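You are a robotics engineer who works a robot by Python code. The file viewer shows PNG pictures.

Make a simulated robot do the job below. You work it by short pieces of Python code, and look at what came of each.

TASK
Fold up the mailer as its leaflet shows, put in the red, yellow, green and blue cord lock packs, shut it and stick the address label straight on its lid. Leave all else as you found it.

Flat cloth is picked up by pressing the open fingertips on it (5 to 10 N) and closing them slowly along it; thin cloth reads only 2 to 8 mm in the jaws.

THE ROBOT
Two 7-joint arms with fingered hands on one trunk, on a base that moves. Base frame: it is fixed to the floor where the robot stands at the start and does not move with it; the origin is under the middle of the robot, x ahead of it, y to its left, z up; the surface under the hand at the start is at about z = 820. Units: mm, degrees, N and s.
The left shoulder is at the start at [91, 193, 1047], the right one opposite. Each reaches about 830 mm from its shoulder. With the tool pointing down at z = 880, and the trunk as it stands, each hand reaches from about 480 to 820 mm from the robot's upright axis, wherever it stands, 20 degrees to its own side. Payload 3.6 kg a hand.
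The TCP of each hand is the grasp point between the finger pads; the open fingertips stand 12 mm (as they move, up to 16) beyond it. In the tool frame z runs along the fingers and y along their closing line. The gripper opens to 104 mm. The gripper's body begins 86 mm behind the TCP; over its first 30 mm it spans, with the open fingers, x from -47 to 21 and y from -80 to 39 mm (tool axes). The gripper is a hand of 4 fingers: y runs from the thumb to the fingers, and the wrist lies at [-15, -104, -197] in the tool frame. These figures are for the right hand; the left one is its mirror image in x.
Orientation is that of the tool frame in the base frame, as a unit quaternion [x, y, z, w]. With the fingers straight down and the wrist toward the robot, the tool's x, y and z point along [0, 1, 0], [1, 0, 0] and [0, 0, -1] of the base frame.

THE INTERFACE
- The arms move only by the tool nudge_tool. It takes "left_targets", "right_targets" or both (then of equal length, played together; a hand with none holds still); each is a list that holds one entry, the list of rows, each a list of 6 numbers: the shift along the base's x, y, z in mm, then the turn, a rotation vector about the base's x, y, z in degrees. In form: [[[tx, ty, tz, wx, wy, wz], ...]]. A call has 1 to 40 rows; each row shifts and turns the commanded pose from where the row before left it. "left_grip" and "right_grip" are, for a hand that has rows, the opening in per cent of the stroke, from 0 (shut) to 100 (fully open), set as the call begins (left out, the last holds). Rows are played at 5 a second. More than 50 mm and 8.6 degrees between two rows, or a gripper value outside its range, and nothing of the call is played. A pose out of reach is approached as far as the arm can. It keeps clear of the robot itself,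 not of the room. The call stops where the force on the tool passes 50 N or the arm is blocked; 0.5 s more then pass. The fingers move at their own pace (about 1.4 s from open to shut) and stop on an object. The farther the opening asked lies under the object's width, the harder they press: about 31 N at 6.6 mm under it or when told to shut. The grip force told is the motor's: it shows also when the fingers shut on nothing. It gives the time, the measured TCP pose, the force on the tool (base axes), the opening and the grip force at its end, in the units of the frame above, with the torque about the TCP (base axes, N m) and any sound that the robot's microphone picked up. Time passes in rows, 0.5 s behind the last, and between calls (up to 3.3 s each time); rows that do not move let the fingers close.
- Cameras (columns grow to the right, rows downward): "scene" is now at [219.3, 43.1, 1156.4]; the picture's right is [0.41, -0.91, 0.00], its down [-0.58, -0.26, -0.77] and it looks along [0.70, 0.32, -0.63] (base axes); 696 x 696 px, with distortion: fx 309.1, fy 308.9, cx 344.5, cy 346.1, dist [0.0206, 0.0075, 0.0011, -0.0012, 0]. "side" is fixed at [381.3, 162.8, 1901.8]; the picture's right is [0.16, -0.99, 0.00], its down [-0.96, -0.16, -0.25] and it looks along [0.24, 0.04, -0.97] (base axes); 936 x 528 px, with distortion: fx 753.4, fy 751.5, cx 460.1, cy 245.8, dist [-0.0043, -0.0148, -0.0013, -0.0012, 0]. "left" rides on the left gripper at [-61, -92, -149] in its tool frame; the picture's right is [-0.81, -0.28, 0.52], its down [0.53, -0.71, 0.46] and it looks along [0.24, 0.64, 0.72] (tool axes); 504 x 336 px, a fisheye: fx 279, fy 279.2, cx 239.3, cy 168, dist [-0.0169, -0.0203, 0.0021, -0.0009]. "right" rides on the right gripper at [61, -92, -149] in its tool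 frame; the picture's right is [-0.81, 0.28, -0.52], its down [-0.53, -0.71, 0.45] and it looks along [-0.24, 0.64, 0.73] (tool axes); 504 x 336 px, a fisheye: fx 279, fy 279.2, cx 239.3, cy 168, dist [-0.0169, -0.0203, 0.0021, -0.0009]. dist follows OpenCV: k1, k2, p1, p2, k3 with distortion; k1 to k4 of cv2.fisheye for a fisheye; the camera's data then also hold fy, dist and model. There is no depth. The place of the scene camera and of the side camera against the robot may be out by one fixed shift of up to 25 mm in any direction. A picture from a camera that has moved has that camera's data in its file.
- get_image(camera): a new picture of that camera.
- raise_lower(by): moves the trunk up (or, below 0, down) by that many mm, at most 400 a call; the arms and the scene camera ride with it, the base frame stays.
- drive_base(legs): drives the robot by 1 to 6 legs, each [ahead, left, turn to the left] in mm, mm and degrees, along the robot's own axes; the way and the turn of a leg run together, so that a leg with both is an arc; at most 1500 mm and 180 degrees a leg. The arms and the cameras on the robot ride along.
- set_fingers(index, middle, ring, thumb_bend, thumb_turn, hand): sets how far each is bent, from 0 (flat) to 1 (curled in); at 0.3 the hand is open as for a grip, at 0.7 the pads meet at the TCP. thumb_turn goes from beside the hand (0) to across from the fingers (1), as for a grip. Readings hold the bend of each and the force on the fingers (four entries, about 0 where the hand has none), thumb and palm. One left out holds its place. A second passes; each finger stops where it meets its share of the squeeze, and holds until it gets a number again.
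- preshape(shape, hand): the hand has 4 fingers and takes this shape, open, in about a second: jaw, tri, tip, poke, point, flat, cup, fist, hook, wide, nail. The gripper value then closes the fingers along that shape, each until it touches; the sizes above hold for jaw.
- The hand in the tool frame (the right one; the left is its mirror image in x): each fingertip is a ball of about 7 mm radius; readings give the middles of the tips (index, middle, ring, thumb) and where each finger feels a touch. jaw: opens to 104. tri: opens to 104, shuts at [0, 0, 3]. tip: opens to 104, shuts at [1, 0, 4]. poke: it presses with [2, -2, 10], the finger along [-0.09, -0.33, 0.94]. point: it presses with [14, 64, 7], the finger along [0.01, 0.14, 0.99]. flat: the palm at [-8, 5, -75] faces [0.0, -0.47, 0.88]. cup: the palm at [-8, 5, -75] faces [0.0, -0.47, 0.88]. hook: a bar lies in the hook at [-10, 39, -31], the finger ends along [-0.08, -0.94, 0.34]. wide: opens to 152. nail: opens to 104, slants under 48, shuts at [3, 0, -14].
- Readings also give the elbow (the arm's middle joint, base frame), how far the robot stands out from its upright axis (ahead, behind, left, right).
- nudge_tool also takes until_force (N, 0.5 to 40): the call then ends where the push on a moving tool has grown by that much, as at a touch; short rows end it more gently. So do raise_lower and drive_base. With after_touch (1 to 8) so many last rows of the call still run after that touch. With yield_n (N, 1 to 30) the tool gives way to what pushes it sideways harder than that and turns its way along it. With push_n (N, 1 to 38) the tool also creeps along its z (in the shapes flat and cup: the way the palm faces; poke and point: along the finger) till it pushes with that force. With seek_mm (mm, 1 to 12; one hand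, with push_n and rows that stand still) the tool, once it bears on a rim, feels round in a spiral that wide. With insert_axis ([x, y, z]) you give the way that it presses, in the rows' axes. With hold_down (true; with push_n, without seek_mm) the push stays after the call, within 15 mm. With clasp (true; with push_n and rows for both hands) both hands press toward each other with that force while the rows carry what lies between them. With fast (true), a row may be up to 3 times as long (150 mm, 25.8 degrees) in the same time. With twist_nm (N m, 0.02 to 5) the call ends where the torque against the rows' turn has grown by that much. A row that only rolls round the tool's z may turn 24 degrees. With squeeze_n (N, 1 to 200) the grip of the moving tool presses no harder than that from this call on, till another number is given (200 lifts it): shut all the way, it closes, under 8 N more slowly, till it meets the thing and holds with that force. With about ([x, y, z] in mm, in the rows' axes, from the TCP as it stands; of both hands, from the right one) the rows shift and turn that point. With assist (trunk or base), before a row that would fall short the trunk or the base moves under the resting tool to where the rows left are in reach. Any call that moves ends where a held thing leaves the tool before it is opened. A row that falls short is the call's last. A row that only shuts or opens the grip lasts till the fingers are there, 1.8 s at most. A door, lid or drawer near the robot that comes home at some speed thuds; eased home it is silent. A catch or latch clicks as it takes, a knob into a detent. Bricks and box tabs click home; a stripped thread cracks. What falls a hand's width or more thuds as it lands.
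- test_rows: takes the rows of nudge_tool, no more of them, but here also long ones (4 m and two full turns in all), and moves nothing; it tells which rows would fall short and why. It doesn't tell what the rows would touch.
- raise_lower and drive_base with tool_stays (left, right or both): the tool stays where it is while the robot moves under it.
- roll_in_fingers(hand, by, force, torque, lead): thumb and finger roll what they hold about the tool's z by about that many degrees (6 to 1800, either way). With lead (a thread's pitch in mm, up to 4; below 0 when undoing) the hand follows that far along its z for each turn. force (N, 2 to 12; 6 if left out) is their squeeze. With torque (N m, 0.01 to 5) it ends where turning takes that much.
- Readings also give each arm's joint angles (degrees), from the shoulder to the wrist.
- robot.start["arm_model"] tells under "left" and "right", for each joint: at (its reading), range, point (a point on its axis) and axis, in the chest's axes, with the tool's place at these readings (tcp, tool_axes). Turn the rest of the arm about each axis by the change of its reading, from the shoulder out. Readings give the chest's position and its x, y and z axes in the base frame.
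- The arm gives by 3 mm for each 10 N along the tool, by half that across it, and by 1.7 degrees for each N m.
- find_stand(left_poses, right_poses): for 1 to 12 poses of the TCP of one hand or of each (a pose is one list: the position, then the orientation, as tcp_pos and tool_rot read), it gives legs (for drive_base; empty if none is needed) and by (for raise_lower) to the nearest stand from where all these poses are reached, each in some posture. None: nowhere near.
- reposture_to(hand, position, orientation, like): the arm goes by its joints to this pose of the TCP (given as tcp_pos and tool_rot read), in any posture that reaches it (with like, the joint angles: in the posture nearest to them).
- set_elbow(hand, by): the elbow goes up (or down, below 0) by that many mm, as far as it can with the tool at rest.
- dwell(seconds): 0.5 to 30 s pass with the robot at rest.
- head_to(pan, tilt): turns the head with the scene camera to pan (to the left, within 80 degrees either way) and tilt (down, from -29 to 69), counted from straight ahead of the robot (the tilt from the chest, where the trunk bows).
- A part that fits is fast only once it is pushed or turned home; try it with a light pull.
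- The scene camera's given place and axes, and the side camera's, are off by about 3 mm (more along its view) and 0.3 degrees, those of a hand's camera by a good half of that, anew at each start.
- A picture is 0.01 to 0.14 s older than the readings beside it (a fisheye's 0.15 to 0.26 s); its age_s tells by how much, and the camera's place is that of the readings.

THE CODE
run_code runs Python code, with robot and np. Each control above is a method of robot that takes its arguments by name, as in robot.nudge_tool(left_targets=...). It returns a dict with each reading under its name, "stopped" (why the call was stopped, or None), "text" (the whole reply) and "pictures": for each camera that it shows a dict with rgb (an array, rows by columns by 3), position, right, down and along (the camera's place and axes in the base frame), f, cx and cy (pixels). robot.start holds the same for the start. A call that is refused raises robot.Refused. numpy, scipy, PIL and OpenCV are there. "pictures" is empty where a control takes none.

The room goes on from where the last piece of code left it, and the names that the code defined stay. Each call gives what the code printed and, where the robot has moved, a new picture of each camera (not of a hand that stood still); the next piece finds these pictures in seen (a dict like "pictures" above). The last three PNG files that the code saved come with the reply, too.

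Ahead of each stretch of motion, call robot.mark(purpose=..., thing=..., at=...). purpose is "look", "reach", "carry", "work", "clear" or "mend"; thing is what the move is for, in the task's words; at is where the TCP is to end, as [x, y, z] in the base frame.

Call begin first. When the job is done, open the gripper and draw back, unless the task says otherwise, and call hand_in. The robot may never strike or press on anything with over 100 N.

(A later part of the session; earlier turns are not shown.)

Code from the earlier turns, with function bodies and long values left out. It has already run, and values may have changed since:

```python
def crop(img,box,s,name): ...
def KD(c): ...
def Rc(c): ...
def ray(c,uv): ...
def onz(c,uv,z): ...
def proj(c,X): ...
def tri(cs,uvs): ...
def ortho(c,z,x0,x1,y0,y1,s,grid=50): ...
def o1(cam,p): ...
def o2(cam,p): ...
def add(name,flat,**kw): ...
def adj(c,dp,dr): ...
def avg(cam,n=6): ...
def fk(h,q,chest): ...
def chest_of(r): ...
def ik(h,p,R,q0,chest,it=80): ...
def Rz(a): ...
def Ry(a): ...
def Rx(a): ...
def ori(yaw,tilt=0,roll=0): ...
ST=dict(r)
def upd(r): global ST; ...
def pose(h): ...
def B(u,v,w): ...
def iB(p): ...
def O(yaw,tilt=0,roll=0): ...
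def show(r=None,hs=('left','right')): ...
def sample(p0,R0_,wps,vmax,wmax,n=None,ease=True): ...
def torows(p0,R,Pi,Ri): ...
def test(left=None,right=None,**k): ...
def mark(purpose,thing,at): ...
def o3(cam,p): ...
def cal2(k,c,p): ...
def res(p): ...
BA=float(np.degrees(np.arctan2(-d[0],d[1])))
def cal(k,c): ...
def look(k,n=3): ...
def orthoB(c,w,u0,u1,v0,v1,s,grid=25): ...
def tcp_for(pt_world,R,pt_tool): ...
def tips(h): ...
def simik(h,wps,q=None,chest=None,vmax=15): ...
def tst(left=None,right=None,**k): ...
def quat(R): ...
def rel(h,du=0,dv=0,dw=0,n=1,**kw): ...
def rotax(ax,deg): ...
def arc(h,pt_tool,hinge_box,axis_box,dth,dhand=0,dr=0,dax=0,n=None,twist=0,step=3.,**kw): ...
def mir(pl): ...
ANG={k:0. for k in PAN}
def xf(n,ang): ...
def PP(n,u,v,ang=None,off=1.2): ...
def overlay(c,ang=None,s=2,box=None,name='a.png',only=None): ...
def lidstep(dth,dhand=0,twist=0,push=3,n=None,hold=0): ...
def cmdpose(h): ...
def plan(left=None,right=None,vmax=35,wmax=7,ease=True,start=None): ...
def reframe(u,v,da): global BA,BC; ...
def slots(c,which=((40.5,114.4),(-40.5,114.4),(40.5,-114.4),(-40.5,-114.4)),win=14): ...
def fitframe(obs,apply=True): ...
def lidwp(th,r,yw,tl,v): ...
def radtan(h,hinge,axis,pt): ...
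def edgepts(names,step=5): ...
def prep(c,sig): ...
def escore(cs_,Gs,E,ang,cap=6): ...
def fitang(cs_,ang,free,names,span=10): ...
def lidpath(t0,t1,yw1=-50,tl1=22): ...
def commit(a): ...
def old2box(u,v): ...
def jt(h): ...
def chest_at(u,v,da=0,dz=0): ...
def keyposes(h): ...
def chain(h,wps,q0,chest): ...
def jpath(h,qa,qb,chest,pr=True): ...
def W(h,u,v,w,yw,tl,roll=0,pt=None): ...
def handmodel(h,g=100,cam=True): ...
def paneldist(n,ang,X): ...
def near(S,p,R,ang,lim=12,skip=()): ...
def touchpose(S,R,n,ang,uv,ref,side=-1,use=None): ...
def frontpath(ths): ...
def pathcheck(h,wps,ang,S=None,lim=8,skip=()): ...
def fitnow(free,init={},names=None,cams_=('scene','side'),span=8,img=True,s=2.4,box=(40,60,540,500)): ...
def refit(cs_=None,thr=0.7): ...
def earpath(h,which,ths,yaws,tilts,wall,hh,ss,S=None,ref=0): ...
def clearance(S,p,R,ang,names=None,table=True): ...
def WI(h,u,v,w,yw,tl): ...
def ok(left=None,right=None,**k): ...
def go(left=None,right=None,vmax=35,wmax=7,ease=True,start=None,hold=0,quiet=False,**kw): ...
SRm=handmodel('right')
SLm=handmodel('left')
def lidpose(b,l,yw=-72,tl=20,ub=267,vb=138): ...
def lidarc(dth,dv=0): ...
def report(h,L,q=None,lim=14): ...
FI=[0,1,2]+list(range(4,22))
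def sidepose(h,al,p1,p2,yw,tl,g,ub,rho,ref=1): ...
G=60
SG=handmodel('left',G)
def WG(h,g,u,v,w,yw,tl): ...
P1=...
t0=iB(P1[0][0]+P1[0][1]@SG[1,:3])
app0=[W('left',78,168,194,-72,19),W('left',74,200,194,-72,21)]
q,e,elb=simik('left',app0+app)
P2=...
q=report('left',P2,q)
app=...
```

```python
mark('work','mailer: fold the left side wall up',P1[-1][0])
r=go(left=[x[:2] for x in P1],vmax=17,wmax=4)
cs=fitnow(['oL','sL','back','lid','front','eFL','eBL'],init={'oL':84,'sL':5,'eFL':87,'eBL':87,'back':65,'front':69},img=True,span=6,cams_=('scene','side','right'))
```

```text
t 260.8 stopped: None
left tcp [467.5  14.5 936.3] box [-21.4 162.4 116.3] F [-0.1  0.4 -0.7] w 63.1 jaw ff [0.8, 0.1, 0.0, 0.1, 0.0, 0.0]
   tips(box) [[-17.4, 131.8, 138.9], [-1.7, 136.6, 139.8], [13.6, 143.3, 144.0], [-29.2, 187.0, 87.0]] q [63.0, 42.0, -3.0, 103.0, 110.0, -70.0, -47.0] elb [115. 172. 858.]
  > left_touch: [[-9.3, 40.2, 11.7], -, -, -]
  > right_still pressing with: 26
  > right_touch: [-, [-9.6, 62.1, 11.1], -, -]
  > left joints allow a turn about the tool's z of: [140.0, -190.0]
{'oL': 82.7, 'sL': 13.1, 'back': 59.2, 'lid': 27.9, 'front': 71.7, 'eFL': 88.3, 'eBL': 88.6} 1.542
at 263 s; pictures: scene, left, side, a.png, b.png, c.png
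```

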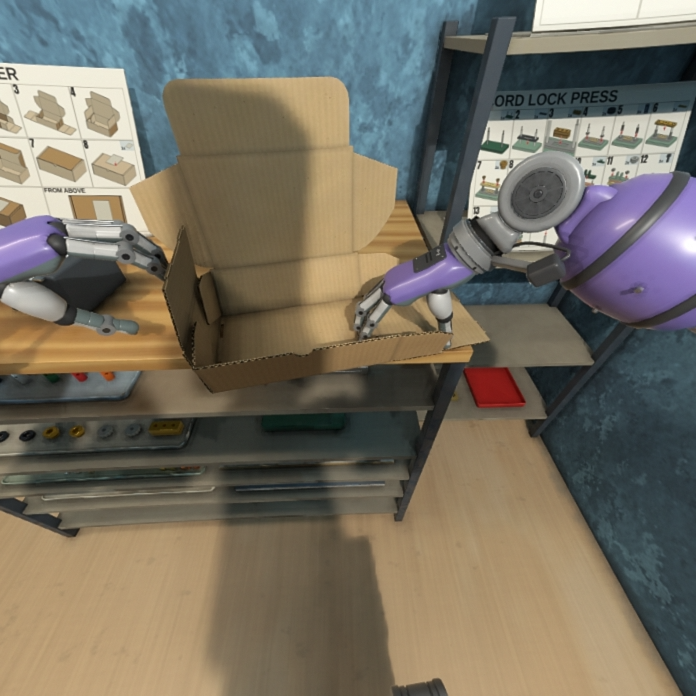

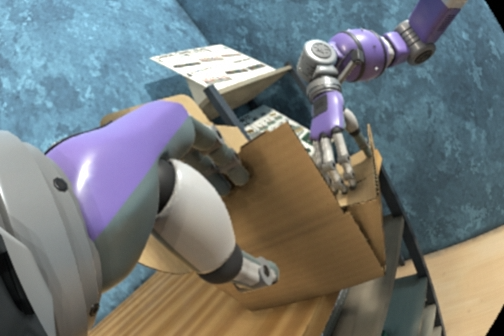

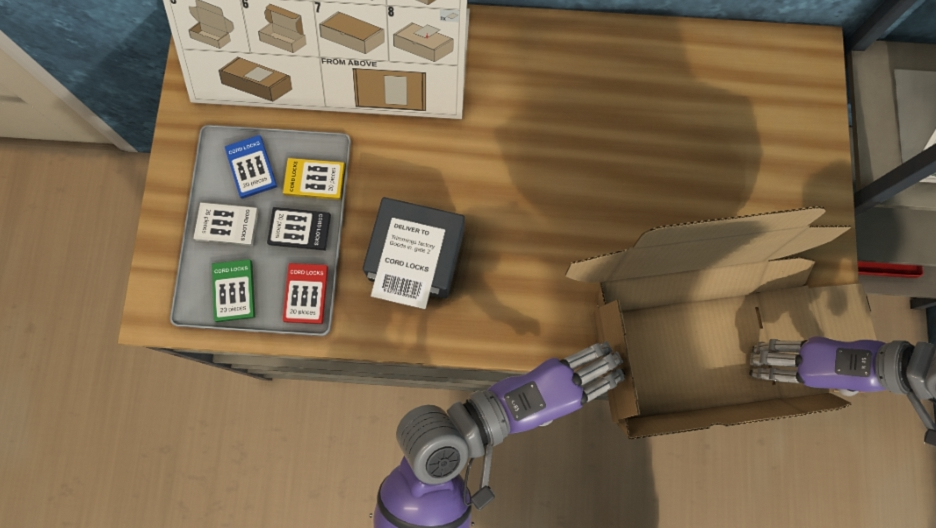

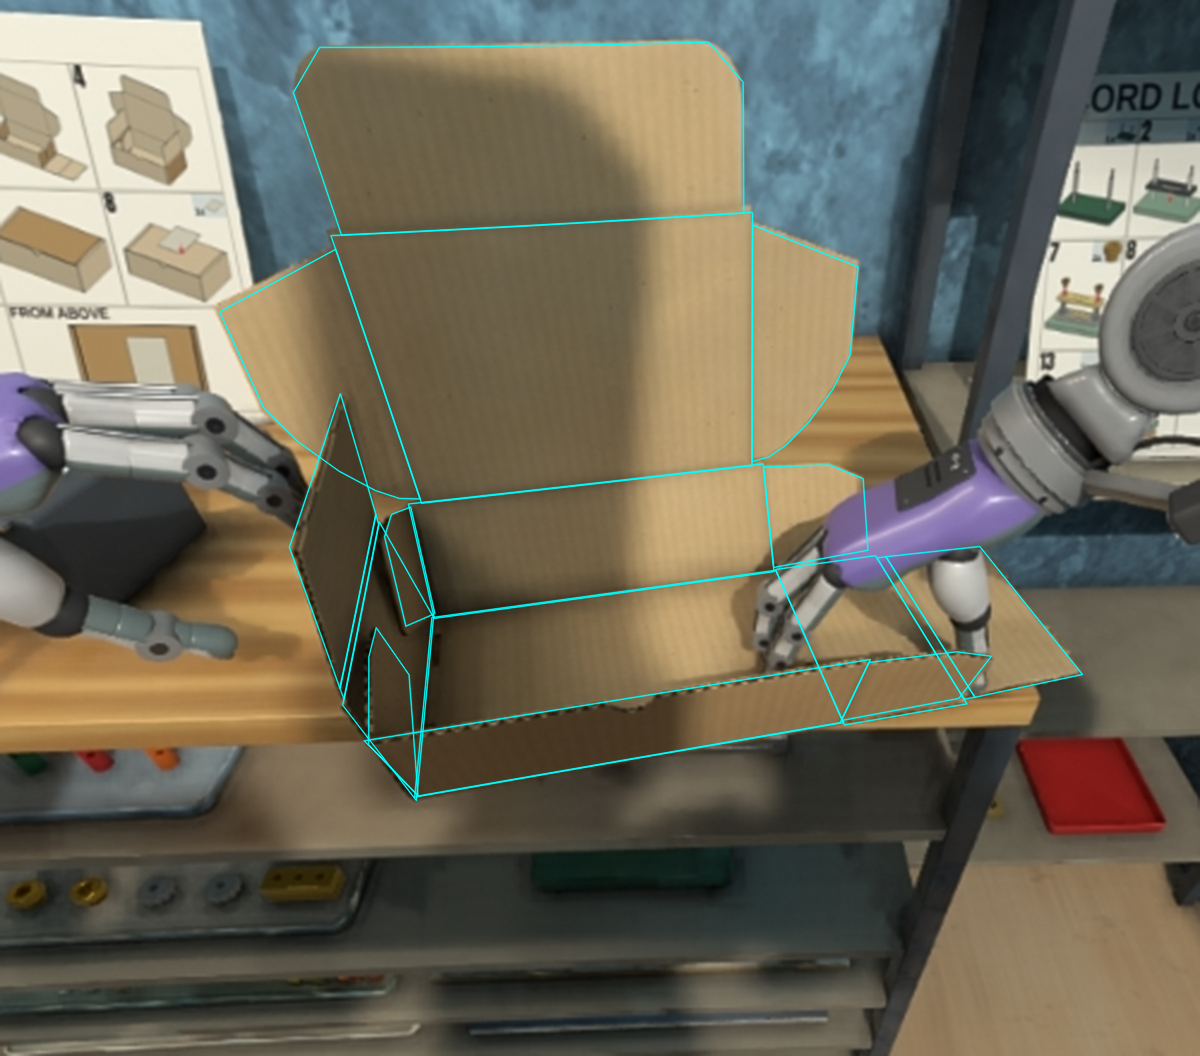

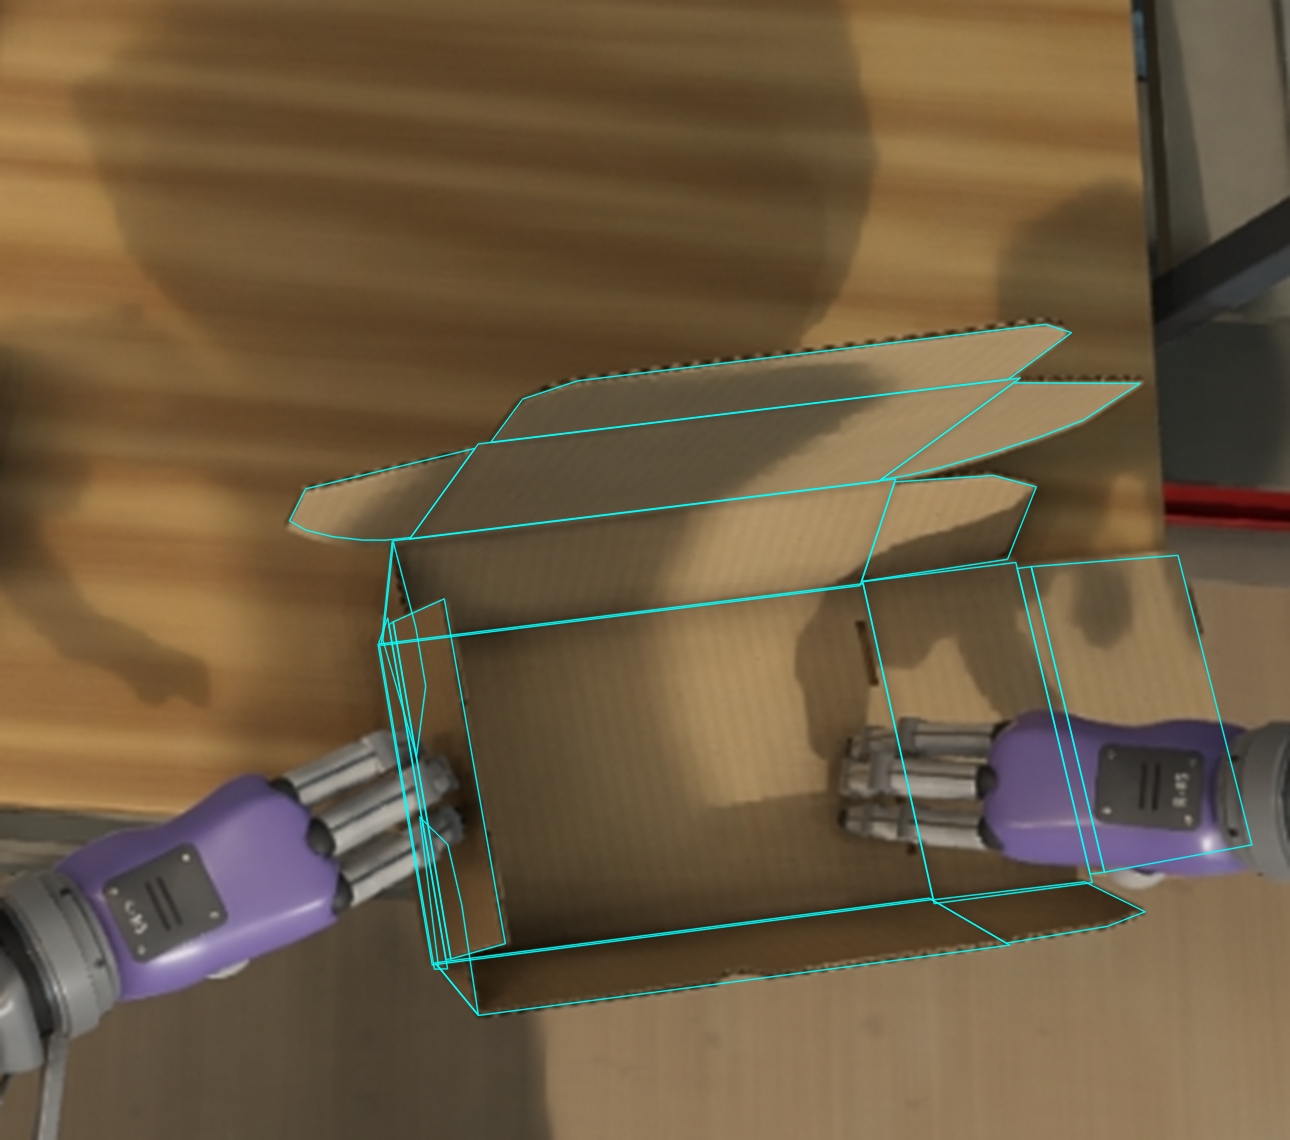

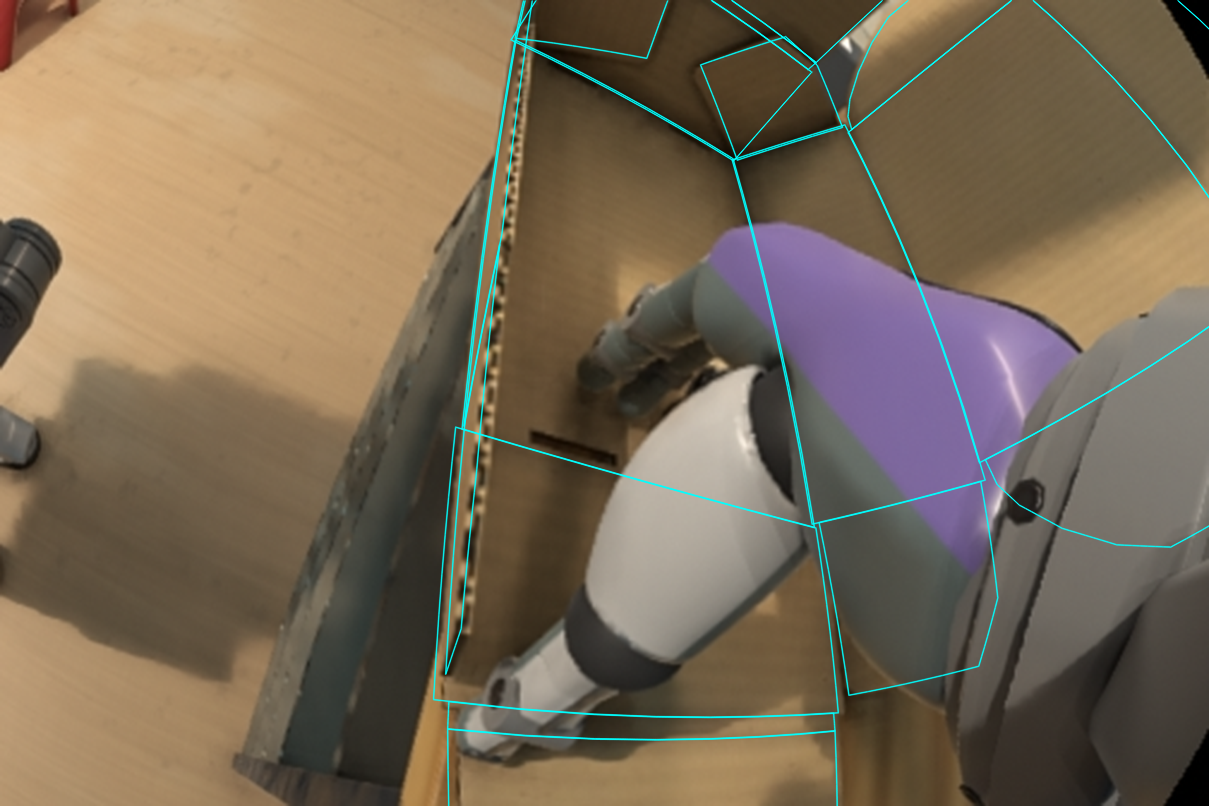

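```python
P2=[sidepose('left',*x) for x in [(90,10,0,73,40,G,1,56),(90,30,0,74,35,G,2,56),(90,45,0,76,31,G,3,56),(90,60,0,78,26,G,4,56)]]
report('left',P2)
mark('work','mailer: roll the left inner flap over',P2[-1][0])
r=go(left=[x[:2] for x in P2],vmax=6,wmax=3,until_force=7,hold=2)
cs=fitnow(['oL','sL','iL','back','lid','front','eFL','eBL'],init={'oL':89,'sL':48,'iL':12,'eFL':95,'eBL':100},img=True,span=8,cams_=('scene','side','right'))
```

```text
(90, 10, 0) [-16, 116, 142] [1, 120, 142] [-27, 175, 93] 12.0 [68, 41, -7, 103, 106, -71, -43] 0.0 [131. 174. 866.] {'iL': (0, 0)}
(90, 30, 0) [-15, 94, 138] [2, 98, 138] [-26, 157, 95] 11.0 [73, 41, -13, 104, 102, -72, -38] 0.0 [148. 175. 878.] {'iL': (0, 0)}
(90, 45, 0) [-14, 79, 130] [3, 82, 129] [-24, 145, 91] 10.0 [77, 40, -18, 102, 100, -73, -37] 0.0 [164. 174. 888.] {'iL': (0, 0)}
(90, 60, 0) [-13, 67, 117] [4, 69, 117] [-21, 136, 85] 9.0 [82, 40, -24, 101, 99, -75, -36] 0.0 [178. 175. 902.] {'eFL': (12, 3), 'oL': (10, 3), 'sL': (10, 3), 'iL': (0, 0)}
t 266.6 stopped: None
left tcp [489.5 -39.6 925.9] box [-15.5 104.3 105.9] F [-0.7  0.4  2.8] w 63.4 jaw ff [2.3, 0.0, 0.0, 0.1, 0.1, 0.0]
   tips(box) [[-13.2, 67.6, 119.2], [2.8, 71.2, 119.2], [18.9, 75.0, 123.8], [-22.4, 137.0, 85.7]] q [81.0, 39.0, -22.0, 101.0, 98.0, -76.0, -36.0] elb [178. 172. 899.]
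  > left_mean force: [-1.07, 0.96, 1.73]
  > left_touch: [[-9.9, 42.0, 10.9], -, -, -]
  > right_mean force: [-3.49, -2.48, 25.47]
  > right_still pressing with: 26
  > right_touch: [-, [-9.1, 62.1, 11.2], -, -]
  > left joints allow a turn about the tool's z of: [140.0, -190.0]
{'oL': 96.2, 'sL': 39.0, 'iL': 12.3, 'back': 60.5, 'lid': 27.4, 'front': 68.7, 'eFL': 120.6, 'eBL': 99.5} 1.578
at 269 s; pictures: scene, left, side, a.png, b.png, c.png
```

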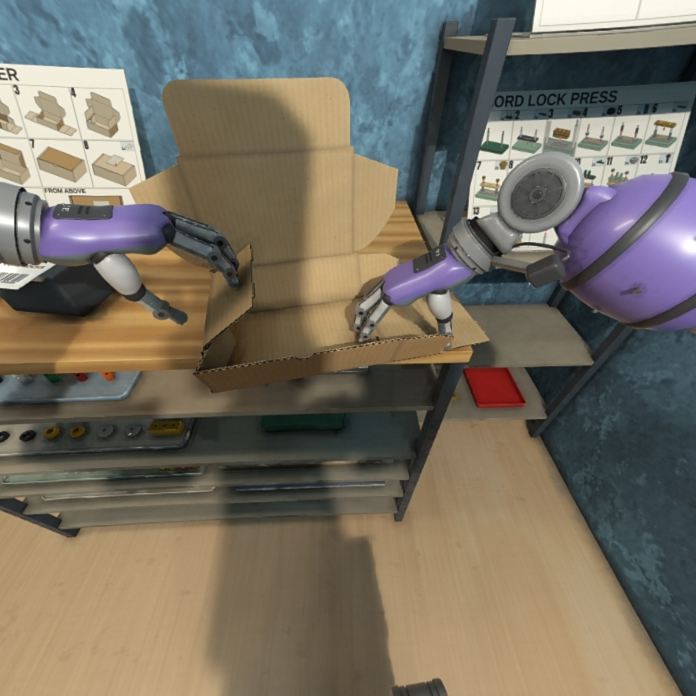

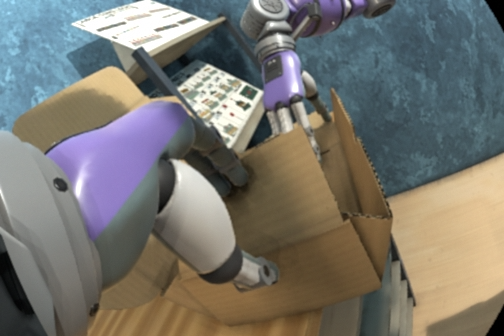

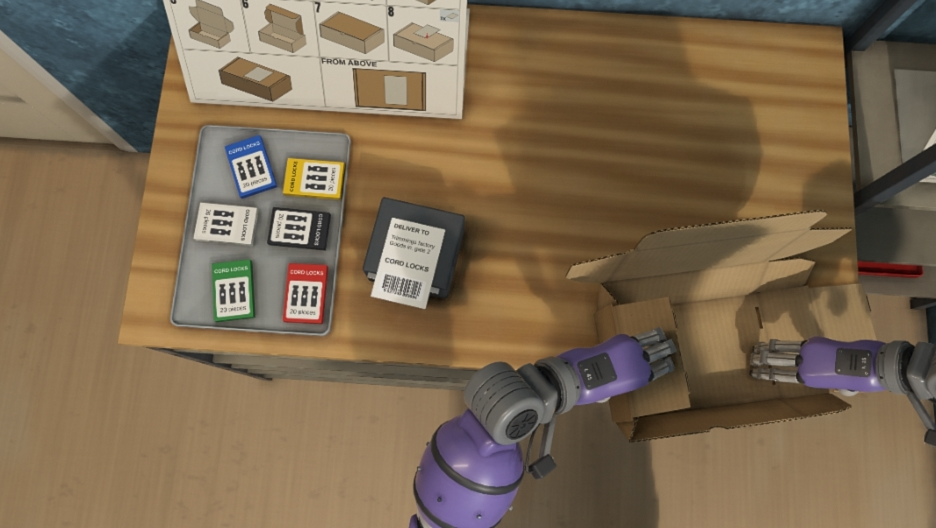

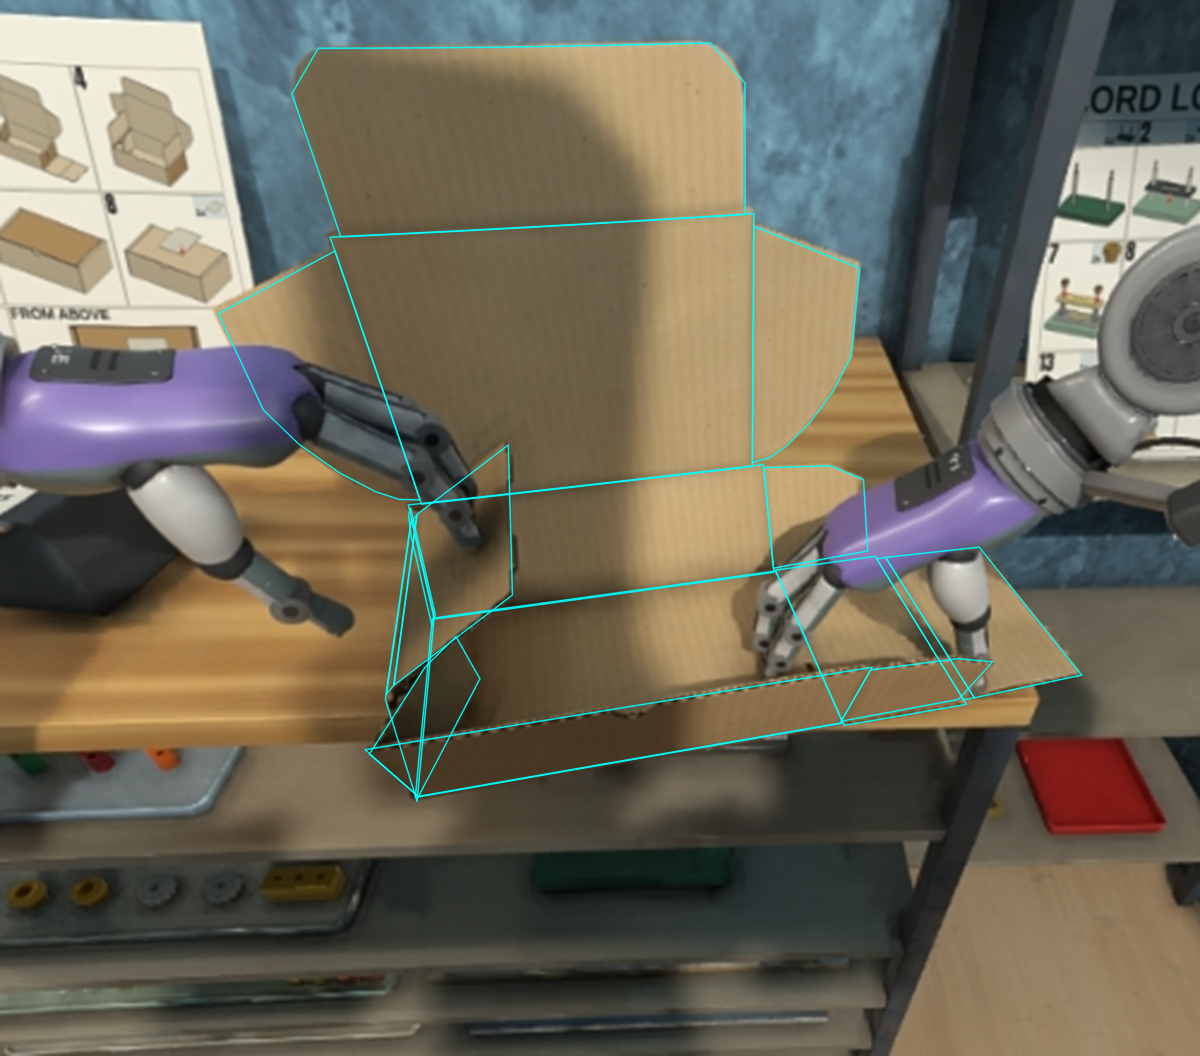

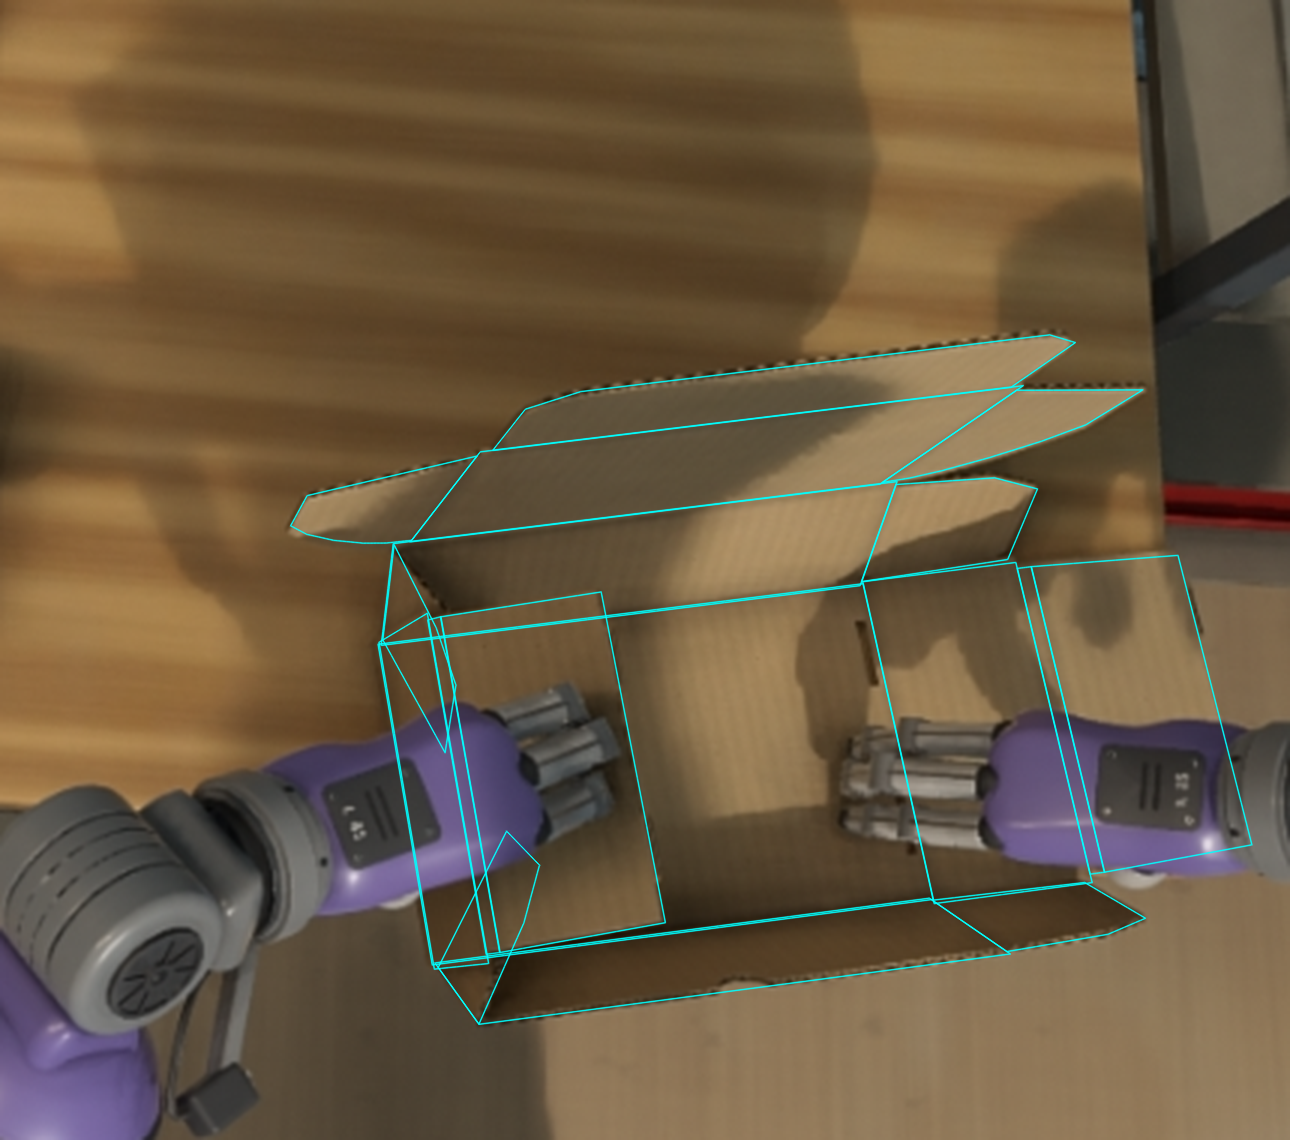

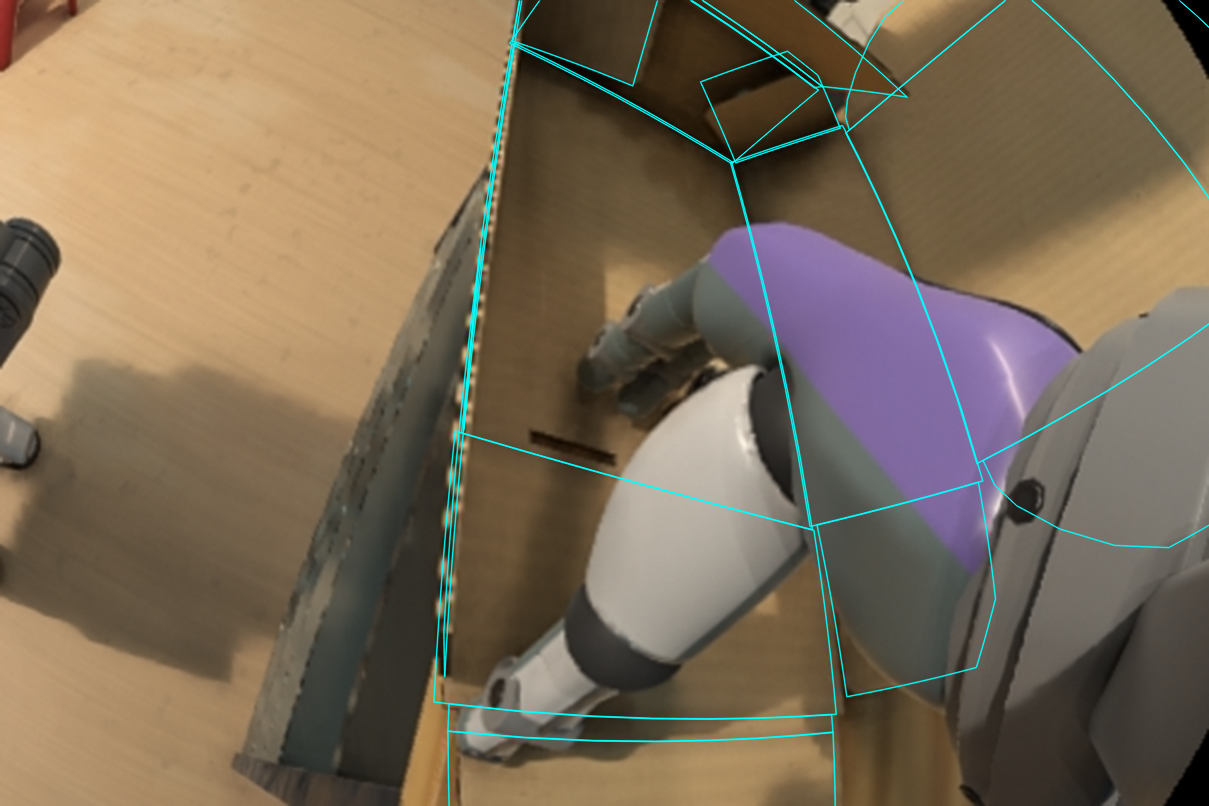

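```python
def holdpose(h,v,yw,front=89,w=10,g=100):
    S=handmodel(h,g); sg=1 if h=='left' else -1
    for u in np.arange(-40,50,0.5):
        p,R=WG(h,g,u,v,w,-sg*yw,-2)
        if clearance(S[[3]+list(range(22,28))],p,R,{**ANG,'front':front},['front'])['front'][0]<=0: return u,p,R
aR={**ANG,'oL':55,'sL':22,'iL':0,'eFL':78,'eBL':75}
for v,yw in [(-5,42),(0,35),(-10,48),(10,40),(0,45)]:
    u,p,R=holdpose('left',v,yw)
    q,e,elb=simik('left',[WG('left',100,-20,100,200,-60,10),(p+[0,0,80],R),(p-Rz(BA)@np.array([30,0,0]),R)])
    print(v,yw,u,iB(p+SLm[:4,:3]@R.T).round().tolist(),q,e,near(SLm,p,R,{**aR,'front':89,'back':90},25))
    Xr=pose('right')[0]+SRm[:,:3]@pose('right')[1].T; Xl=p+SLm[:,:3]@R.T
    print('   hands gap',(np.linalg.norm(Xr[:,None]-Xl[None],axis=2)-SRm[:,3][:,None]-SLm[:,3][None]).min().round())
```

```text
-5 42 2.5 [[-10.0, -17.0, 11.0], [2.0, -5.0, 10.0], [15.0, 7.0, 14.0], [-93.0, 67.0, 17.0]] [111.  40. -77. 123.  60. -73.  43.] 0.0 {'base': (1, 1), 'front': (0, 25), 'table': (3, 1)}
   hands gap 52.0
0 35 9.5 [[-2.0, -14.0, 11.0], [10.0, 0.0, 10.0], [20.0, 13.0, 14.0], [-94.0, 59.0, 17.0]] [113.  39. -79. 124.  57. -75.  52.] 0.0 {'base': (1, 1), 'front': (0, 25), 'table': (3, 1)}
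   hands gap 58.0
-10 48 -5.0 [[-19.0, -21.0, 11.0], [-5.0, -10.0, 10.0], [8.0, 1.0, 14.0], [-93.0, 71.0, 17.0]] [110.  41. -75. 123.  63. -71.  35.] 0.0 {'base': (1, 1), 'front': (0, 25), 'table': (3, 1)}
   hands gap 44.0
10 40 4.5 [[-8.0, -3.0, 11.0], [4.0, 10.0, 10.0], [16.0, 22.0, 14.0], [-94.0, 78.0, 17.0]] [111.  43. -77. 124.  60. -73.  44.] 0.0 {'base': (1, 1), 'front': (0, 25), 'table': (3, 1)}
   hands gap 66.0
0 45 -1.0 [[-14.0, -11.0, 11.0], [-1.0, -0.0, 10.0], [12.0, 11.0, 14.0], [-93.0, 76.0, 17.0]] [110.  42. -76. 123.  62. -71.  38.] 0.0 {'base': (1, 1), 'front': (0, 25), 'table': (3, 1)}
   hands gap 55.0
at 269 s; pictures: none, as the robot has not moved
```

```python
wl=[WG('left',G,1,108,141,-75,34),WG('left',G,-3,155,150,-72,36),WG('left',G,-10,190,168,-70,26),WG('left',G,-18,185,195,-66,14)]
mark('mend','mailer: let the left side back, the walls lean too far',wl[-1][0])
r=go(left=wl,vmax=22,wmax=6)
cs=fitnow(['oL','sL','iL','back','lid','front','eFL','eBL'],init={'oL':58,'sL':22,'iL':0,'eFL':82,'eBL':78},img=True,span=10,cams_=('scene','side','left'))
```

```text
t 271.8 stopped: None
left tcp [ 434.    58.9 1009. ] box [-41.1 214.4 189. ] F [-0.1  0.4  0.5] w 62.6 jaw ff [0.1, 0.0, 0.0, 0.0, 0.0, 0.0]
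   tips(box) [[-31.2, 177.1, 193.8], [-15.8, 183.7, 194.2], [-0.4, 189.8, 198.7], [-55.8, 248.3, 176.5]] q [93.0, 53.0, -19.0, 103.0, 101.0, -90.0, -21.0] elb [150. 220. 973.]
  > right_still pressing with: 26
  > right_touch: [-, [-8.6, 62.5, 10.6], -, -]
  > left joints allow a turn about the tool's z of: [140.0, -200.0]
{'oL': 51.7, 'sL': 16.3, 'iL': 1.1, 'back': 59.7, 'lid': 27.4, 'front': 67.7, 'eFL': 78.2, 'eBL': 73.8} 1.829
at 274 s; pictures: scene, left, side, a.png, b.png, c.png
```

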